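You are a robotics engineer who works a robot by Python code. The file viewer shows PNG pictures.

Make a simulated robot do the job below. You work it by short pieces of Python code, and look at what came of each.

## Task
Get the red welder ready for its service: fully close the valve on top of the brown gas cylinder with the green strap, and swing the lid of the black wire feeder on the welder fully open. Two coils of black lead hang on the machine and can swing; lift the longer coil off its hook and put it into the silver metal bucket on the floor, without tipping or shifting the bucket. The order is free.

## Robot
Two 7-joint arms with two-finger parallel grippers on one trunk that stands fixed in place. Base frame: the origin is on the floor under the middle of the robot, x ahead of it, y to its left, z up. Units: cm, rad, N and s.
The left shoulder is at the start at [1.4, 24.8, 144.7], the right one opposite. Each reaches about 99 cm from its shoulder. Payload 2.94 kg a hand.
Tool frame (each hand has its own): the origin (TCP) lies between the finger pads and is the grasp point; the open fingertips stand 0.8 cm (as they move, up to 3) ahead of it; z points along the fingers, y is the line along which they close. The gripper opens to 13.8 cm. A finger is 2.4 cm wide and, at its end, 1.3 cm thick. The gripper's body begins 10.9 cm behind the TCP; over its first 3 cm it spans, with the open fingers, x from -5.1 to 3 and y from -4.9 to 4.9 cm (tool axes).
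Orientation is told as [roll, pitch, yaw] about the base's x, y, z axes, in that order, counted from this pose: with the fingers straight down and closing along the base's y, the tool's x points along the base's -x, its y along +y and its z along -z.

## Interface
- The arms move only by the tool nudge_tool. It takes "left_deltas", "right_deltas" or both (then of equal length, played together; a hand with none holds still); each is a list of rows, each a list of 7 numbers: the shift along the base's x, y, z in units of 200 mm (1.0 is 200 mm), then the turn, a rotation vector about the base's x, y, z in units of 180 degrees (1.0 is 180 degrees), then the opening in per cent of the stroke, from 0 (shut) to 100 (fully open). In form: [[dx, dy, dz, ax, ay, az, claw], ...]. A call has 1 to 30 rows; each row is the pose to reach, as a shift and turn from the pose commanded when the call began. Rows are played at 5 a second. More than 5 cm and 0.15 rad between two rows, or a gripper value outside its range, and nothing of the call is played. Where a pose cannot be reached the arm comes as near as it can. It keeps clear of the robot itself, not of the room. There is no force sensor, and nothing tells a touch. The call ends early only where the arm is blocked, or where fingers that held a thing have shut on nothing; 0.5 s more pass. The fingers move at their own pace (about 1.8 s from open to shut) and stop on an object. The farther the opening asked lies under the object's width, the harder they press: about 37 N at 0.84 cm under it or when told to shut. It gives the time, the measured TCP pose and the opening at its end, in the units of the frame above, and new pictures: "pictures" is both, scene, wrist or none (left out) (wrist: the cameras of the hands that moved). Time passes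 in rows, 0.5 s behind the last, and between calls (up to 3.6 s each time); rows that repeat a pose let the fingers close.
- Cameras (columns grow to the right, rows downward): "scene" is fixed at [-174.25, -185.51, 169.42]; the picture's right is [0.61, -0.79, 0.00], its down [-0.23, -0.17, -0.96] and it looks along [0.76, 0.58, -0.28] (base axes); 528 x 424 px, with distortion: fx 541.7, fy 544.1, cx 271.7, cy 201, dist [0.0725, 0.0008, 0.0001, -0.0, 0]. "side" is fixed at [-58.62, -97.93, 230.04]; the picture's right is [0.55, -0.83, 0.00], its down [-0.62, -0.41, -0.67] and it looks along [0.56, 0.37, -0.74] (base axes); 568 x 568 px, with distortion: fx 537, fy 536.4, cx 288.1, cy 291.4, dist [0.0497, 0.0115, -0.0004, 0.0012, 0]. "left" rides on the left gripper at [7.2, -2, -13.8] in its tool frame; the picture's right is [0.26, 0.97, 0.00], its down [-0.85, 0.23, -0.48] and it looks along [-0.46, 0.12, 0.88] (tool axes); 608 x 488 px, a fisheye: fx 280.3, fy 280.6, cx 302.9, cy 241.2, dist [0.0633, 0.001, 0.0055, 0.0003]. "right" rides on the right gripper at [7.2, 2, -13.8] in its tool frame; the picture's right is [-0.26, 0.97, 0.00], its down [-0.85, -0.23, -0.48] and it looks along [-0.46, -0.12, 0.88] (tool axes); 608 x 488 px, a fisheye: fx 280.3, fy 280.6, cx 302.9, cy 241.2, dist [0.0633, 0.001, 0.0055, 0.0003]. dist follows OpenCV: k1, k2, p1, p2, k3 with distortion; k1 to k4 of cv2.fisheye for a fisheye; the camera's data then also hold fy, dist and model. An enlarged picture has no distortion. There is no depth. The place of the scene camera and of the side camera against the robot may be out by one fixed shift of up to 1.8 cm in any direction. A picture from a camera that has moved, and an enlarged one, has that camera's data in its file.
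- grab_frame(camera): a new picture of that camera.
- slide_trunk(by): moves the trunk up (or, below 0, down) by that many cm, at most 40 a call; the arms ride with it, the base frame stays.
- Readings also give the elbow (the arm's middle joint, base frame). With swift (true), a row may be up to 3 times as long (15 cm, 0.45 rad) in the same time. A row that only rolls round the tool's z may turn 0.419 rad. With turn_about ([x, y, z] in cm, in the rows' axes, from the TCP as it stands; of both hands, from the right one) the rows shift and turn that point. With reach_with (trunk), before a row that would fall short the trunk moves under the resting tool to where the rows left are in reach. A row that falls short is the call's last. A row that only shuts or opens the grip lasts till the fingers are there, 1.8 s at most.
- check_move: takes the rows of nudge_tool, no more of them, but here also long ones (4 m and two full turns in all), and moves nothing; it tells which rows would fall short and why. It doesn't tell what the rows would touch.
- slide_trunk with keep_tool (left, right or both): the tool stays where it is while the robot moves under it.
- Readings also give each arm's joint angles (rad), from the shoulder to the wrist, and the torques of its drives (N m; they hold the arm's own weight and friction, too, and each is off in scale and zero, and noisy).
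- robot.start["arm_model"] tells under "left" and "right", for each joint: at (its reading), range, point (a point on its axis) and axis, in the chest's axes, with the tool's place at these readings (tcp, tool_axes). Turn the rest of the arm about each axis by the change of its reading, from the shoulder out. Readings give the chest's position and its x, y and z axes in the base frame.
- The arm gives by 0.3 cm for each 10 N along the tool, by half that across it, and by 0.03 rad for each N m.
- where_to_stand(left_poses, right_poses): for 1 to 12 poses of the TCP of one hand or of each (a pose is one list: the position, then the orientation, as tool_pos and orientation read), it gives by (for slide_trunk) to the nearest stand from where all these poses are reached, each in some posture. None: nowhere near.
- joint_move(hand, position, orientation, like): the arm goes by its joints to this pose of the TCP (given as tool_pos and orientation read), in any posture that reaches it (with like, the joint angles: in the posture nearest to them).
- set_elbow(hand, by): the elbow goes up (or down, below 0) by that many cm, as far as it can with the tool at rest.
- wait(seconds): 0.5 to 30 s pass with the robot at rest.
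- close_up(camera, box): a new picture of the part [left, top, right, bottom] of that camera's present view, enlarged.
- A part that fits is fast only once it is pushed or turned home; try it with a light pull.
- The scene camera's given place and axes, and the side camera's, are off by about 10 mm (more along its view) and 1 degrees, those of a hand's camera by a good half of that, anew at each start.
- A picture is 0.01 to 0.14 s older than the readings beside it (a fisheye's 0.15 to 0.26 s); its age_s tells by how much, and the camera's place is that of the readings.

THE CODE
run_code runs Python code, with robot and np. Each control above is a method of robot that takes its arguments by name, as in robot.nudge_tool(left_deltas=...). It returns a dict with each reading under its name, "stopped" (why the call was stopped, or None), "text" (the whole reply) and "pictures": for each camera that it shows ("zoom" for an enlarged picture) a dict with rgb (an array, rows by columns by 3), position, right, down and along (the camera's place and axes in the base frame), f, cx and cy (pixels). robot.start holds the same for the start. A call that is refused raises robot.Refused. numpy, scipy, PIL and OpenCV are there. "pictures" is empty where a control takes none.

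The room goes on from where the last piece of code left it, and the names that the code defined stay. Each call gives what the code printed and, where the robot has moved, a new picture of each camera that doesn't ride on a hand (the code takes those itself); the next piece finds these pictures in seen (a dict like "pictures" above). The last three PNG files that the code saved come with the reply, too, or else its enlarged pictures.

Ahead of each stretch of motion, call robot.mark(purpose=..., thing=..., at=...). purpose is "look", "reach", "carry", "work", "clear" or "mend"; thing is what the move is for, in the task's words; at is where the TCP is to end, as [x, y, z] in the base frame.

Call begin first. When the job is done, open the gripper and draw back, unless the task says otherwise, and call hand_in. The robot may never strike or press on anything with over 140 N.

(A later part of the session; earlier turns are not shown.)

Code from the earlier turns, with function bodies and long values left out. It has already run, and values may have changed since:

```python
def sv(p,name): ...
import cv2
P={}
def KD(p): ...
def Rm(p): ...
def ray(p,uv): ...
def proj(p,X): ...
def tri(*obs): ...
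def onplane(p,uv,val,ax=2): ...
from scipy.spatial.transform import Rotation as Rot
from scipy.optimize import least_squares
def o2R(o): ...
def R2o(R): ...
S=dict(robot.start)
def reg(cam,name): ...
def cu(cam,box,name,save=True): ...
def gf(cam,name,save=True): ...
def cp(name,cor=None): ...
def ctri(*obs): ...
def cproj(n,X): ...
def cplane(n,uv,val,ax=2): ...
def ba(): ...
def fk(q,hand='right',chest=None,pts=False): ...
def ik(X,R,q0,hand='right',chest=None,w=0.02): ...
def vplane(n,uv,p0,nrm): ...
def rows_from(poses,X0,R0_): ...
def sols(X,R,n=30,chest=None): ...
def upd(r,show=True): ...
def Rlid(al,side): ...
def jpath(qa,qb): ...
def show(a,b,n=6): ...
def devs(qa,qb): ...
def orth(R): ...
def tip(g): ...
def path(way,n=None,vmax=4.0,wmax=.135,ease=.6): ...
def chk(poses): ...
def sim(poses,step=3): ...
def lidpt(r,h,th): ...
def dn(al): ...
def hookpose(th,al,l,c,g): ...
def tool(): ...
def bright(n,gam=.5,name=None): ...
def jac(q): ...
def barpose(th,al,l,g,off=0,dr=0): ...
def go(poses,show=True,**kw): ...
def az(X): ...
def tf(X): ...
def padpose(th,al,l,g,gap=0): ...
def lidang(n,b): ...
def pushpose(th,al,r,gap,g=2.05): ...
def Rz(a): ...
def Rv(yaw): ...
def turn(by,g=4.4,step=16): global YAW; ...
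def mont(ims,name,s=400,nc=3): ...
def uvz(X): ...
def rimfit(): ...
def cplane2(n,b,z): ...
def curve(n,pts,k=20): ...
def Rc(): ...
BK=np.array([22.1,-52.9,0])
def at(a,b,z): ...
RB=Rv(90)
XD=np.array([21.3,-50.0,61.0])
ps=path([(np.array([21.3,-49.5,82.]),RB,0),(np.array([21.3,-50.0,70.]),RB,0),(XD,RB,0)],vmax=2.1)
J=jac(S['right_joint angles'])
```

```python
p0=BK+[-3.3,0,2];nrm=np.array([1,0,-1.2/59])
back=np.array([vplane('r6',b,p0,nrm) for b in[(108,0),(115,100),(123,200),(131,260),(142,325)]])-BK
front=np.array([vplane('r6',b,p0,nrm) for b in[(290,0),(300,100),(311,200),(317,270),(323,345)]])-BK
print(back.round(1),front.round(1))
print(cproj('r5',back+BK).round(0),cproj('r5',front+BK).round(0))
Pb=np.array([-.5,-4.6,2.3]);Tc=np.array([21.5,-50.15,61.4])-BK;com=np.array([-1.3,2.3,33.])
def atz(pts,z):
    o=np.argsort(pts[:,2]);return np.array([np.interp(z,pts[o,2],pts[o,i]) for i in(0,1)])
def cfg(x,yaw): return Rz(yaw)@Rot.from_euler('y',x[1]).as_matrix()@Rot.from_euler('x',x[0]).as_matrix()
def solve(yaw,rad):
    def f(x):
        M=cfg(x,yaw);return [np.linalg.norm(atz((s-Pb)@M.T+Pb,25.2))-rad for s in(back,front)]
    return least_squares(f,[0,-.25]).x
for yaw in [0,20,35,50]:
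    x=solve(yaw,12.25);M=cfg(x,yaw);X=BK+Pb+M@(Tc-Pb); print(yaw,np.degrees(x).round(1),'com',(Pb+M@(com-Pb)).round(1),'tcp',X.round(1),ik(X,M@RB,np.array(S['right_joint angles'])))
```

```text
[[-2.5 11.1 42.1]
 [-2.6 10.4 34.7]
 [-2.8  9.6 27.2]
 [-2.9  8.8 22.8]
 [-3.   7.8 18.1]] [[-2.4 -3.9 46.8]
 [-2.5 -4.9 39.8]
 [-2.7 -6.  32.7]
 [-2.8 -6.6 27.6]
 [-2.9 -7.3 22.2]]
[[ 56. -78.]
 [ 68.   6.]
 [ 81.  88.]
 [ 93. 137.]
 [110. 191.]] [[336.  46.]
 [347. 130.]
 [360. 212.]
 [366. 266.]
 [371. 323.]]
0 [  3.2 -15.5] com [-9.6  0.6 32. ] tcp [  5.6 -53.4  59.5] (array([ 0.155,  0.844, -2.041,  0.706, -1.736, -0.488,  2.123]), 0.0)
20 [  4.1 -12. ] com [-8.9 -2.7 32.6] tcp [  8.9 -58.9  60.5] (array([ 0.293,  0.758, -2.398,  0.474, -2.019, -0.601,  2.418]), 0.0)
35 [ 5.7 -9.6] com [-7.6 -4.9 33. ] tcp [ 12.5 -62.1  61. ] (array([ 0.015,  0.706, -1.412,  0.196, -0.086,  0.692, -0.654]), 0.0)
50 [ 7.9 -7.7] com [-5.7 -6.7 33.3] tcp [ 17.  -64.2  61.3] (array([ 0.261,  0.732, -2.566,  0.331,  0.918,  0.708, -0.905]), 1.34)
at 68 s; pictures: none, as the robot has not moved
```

```python
Tc=np.array([21.35,-50.1,61.0])-BK
xs=solve(20,12.0)
def leanpose(s,g=0):
    M=cfg(xs*s,20*min(s,1));return (BK+Pb+M@(Tc-Pb),M@RB,g)
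ss=[.02,.07,.15,.25,.35,.45,.55,.65,.75,.84,.92,.97,1.0]
ps=[leanpose(s) for s in ss];sim(ps,2);chk(ps)
X,R,g=ps[-1]
chk(ps+[(X-R[:,2]*h,R,8) for h in(4,8,12,16)])
```

```text
0 [ 21.1 -50.2  61. ] 0 [ 0.28  0.9  -1.65  0.84 -1.18  0.22  1.3 ] 0.0 elb [ 11. -51. 120.] wr [ 21. -50.  87.]
2 [ 19.3 -50.8  61. ] 0 [ 0.2   0.92 -1.56  0.86 -1.16  0.19  1.16] 0.0 elb [  9. -52. 120.] wr [ 19. -51.  87.]
4 [ 16.6 -52.1  61. ] 0 [ 0.04  0.92 -1.33  0.86 -1.09  0.19  0.84] 0.0 elb [  4. -53. 120.] wr [ 15. -53.  87.]
6 [ 14.2 -53.8  60.9] 0 [-0.12  0.88 -1.06  0.81 -1.01  0.24  0.46] 0.0 elb [ -1. -52. 119.] wr [ 12. -55.  86.]
8 [ 12.  -55.7  60.6] 0 [-0.22  0.81 -0.84  0.73 -0.91  0.33  0.1 ] 0.0 elb [ -4. -50. 118.] wr [  9. -58.  86.]
10 [ 10.3 -57.6  60.4] 0 [-0.24  0.74 -0.71  0.6  -0.83  0.44 -0.19] 0.0 elb [ -5. -48. 116.] wr [  6. -61.  86.]
12 [  9.5 -58.5  60.2] 0 [-0.24  0.71 -0.67  0.52 -0.79  0.5  -0.31] 0.0 elb [ -4. -48. 116.] wr [  5. -62.  85.]
check 13 every row is in reach
check 17 every row is in reach
at 68 s; pictures: scene, side
```

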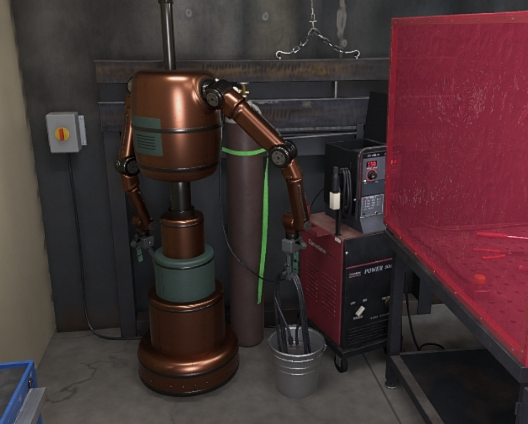

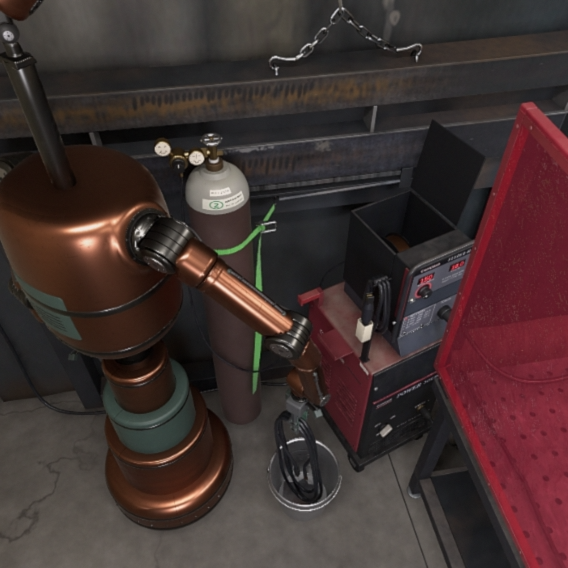

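```python
ps=[leanpose(s) for s in [.02,.07,.15,.25,.35,.45,.55,.65,.74,.82,.88,.92]]
robot.mark(purpose='carry',thing='longer coil of black lead',at=[float(a) for a in leanpose(1)[0]])
r=go(ps)
cu('side',[245,420,355,545],'s0');bright('s0',.6);cu('scene',[250,280,350,400],'s1');bright('s1',.6);cu('right',[170,30,400,260],'s2');bright('s2',.7)
print(cproj('s0',[[15.01,-40.4,24.27],[28.69,-65.76,24.28]]).round(0))
```

```text
t 71.4 stop None | pos [10.22, -57.57, 60.62] ori [-0.182, -0.076, 1.903] w 4.21 
 q [-0.251, 0.761, -0.716, 0.628, -0.836, 0.443, -0.164] tau [-2.2, 16.25, 4.65, -1.21, 0.43, -0.64, 0.02] elb [-4.59, -48.99, 116.55] chest [0.12, -0.02, 144.54]
 err [-0.03 -0.01  0.25] [ 0.011  0.002 -0.001]
[[136. 222.]
 [472. 253.]]
at 71 s; pictures: scene, side, s0.png, s1.png, s2.png
```

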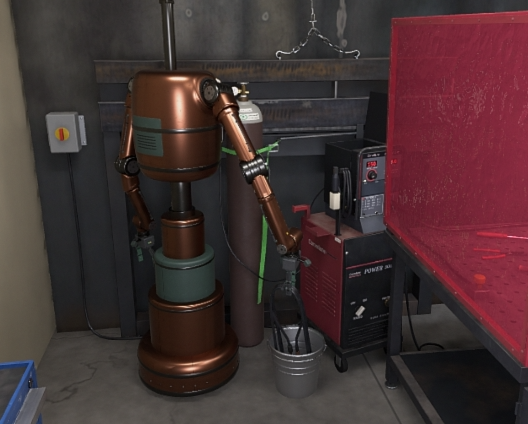

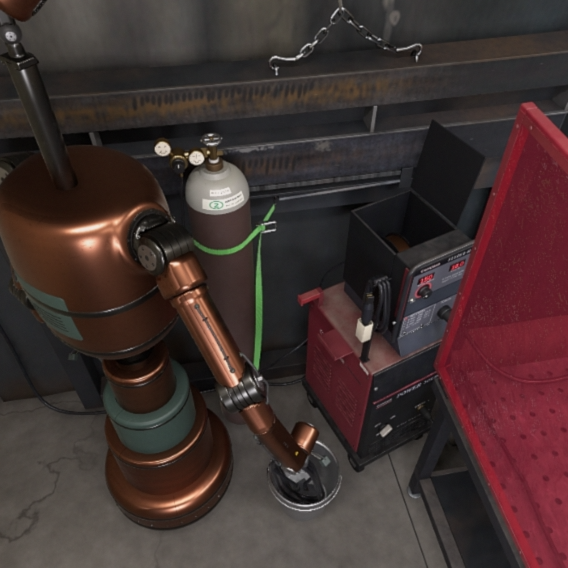

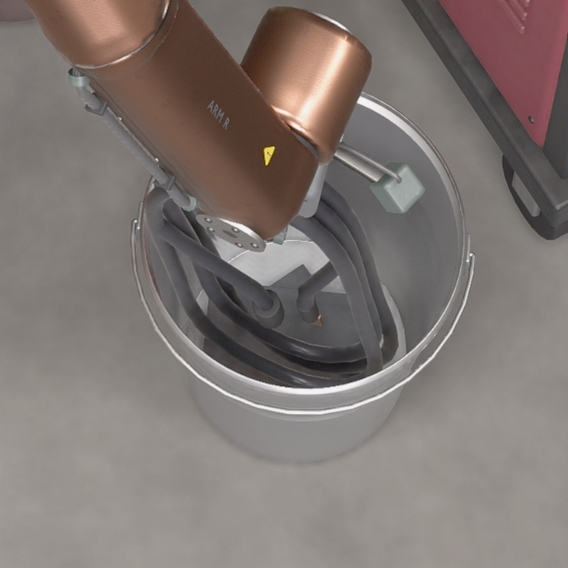

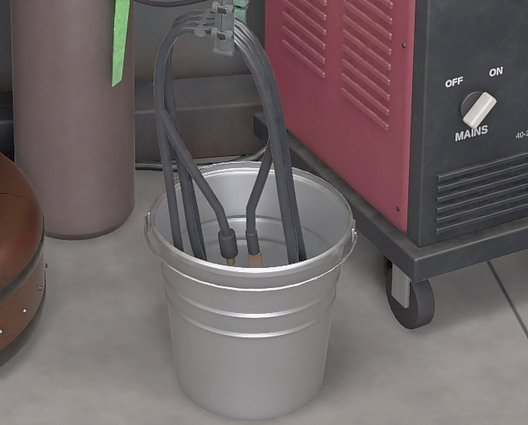

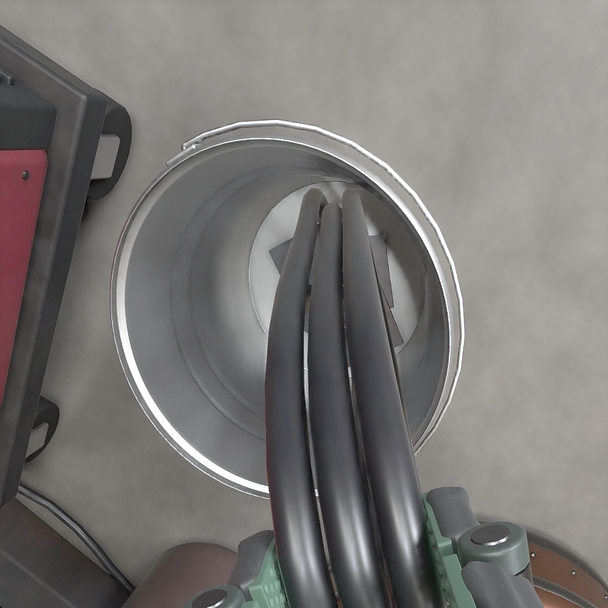

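```python
X,R,_=leanpose(1.04)
ps=[leanpose(.97),leanpose(1.02),leanpose(1.04,3.2)]+[(X,R,g) for g in(4.6,5.3,6.1,7,8,9)]
r=go(ps)
cu('side',[245,420,355,545],'t0');bright('t0',.6);cu('scene',[250,265,350,400],'t1');bright('t1',.6);cu('right',[150,30,450,330],'t2');bright('t2',.7)
```

```text
t 75.2 stop None | pos [9.2, -58.85, 60.03] ori [-0.198, -0.076, 1.936] w 8.93 
 q [-0.241, 0.71, -0.651, 0.506, -0.78, 0.517, -0.337] tau [-2.02, 15.72, 3.37, -1.01, 0.29, 0.15, 0.01] elb [-4.5, -47.46, 115.75] chest [0.12, -0.03, 144.54]
 err [ 0.05 -0.03 -0.1 ] [0.001 0.006 0.002]
at 75 s; pictures: scene, side, t0.png, t1.png, t2.png
```

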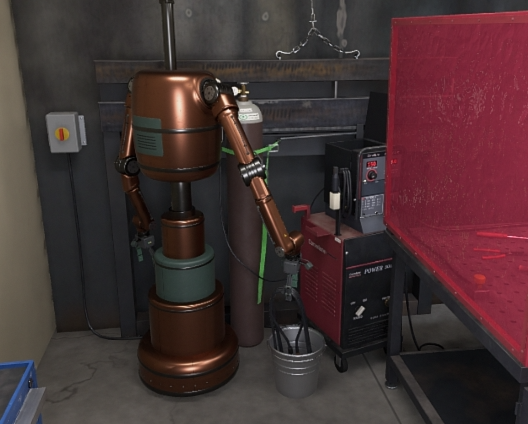

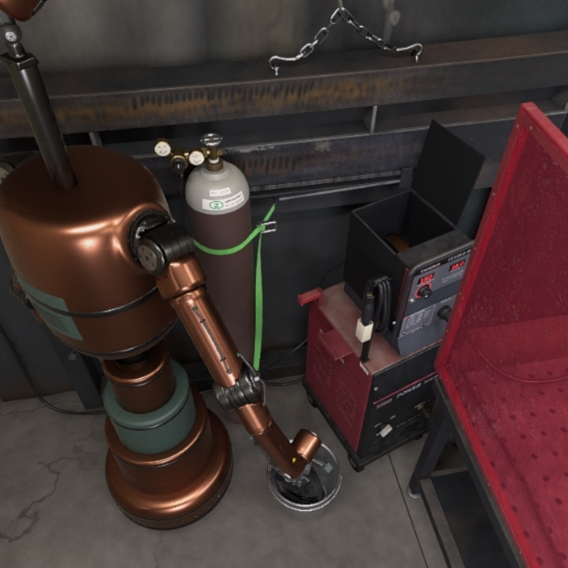

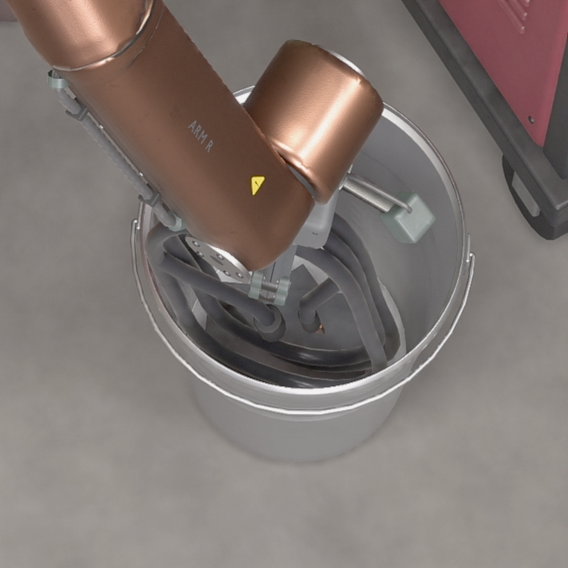

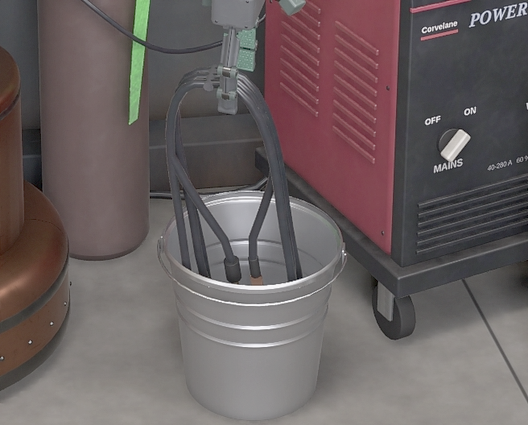

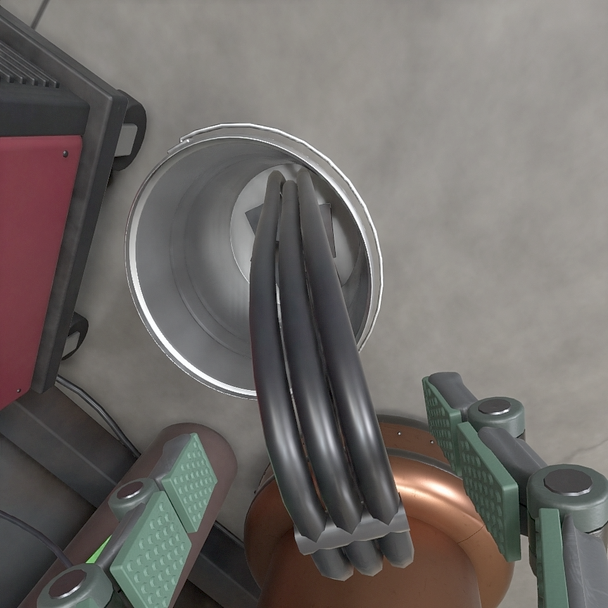

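```python
XE=X-R[:,2]*17
robot.mark(purpose='clear',thing='longer coil of black lead',at=[float(a) for a in XE])
r=go(path([(XE,R,11)],vmax=3.5))
cu('scene',[250,265,350,400],'u1');bright('u1',.6)
cu('side',[145,115,235,205],'u2');cu('side',[330,110,500,370],'u3');bright('u3',.6)
print(cproj('u1',[[15.01,-40.4,24.27],[28.69,-65.76,24.28]]).round(0))
```

```text
t 77.2 stop None | pos [6.31, -61.23, 76.76] ori [-0.204, -0.077, 1.934] w 10.81 
 q [-0.641, 1.199, -0.59, 1.276, -0.82, 0.347, 0.014] tau [-6.4, 16.59, 5.49, -0.05, 0.31, 0.2, -0.02] elb [-12.07, -58.18, 133.05] chest [0.12, -0.05, 144.54]
 err [-0.07 -0.05  0.03] [ 0.004  0.001 -0.001]
[[160. 239.]
 [345. 253.]]
at 77 s; pictures: scene, side, u1.png, u2.png, u3.png
```

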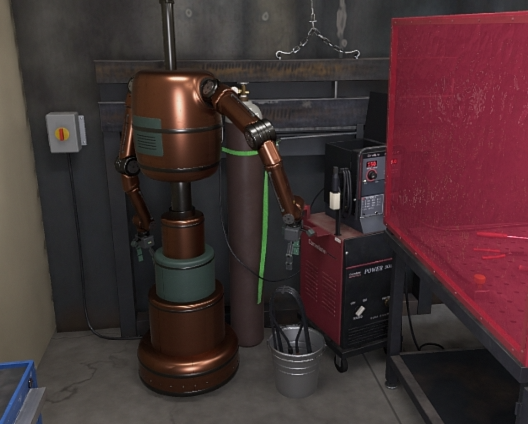

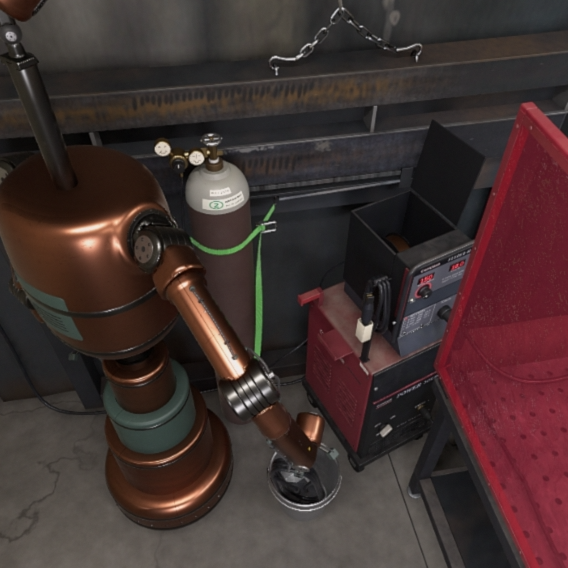

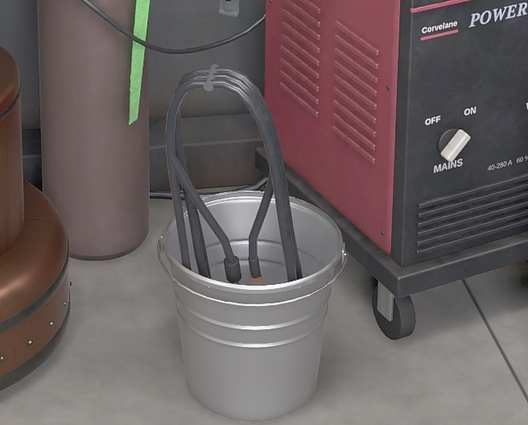

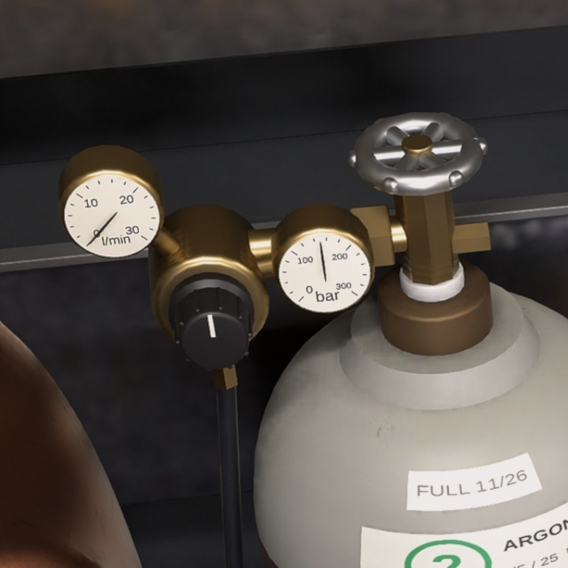

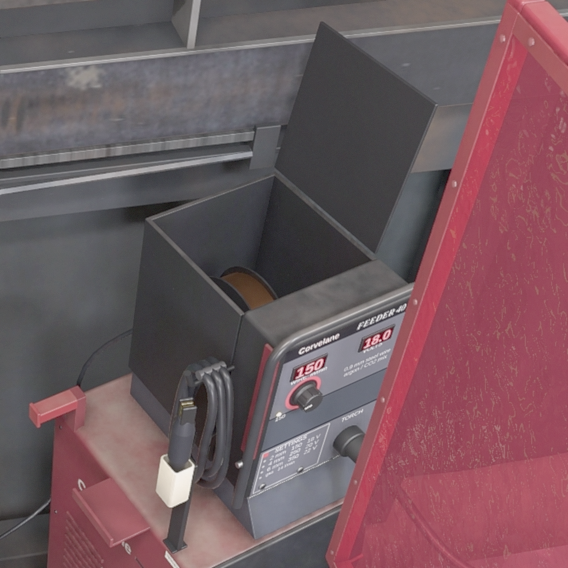

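```python
print(lidang('u3',(437,104)))
r=upd(robot.wait(seconds=3),show=False)
cu('scene',[250,265,350,400],'u4');bright('u4',.6)
def shift(a,b,box):
    f=lambda n: cv2.cvtColor(np.asarray(P[n]['rgb']).astype(np.uint8),cv2.COLOR_RGB2GRAY)[box[1]:box[3],box[0]:box[2]].astype(np.float32)
    return np.round(cv2.phaseCorrelate(f(a),f(b))[0],2)
print(shift('u1','u4',(165,55,262,130)),shift('t1','u4',(150,280,350,420)))
```

```text
(95.1, 25.08)
[0.01 0.49] [ 0.06 -0.  ]
at 80 s; pictures: scene, side, u4.png
```

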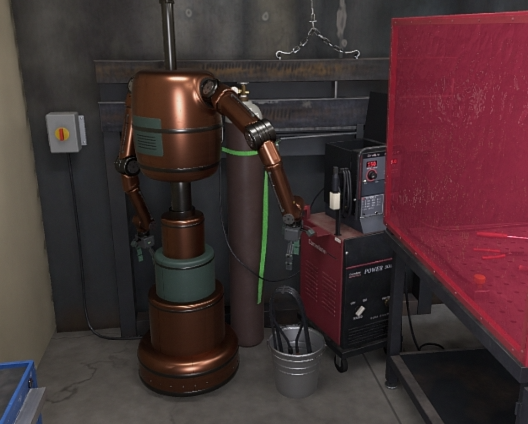

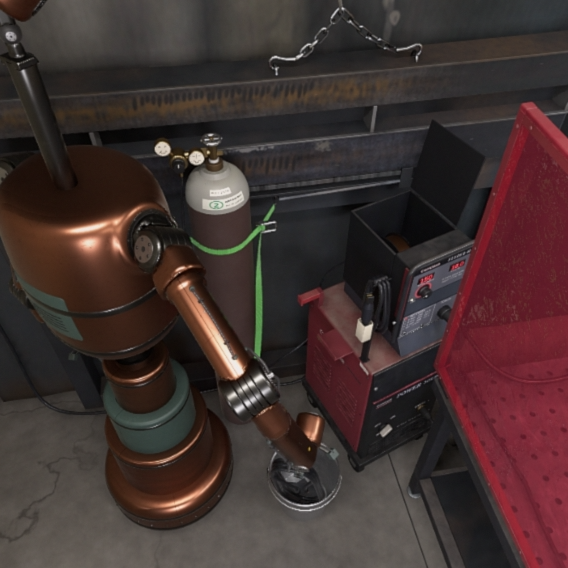

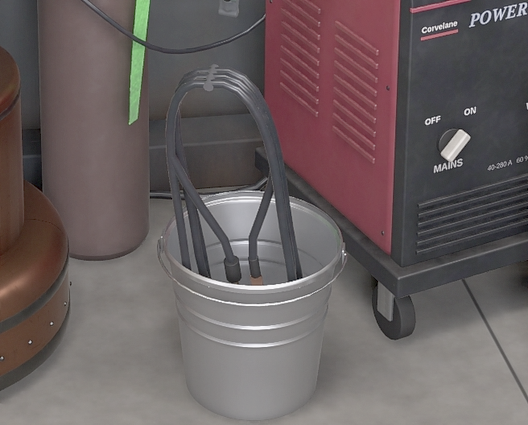

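Request:
hand_in()

```text
Handed in.
```

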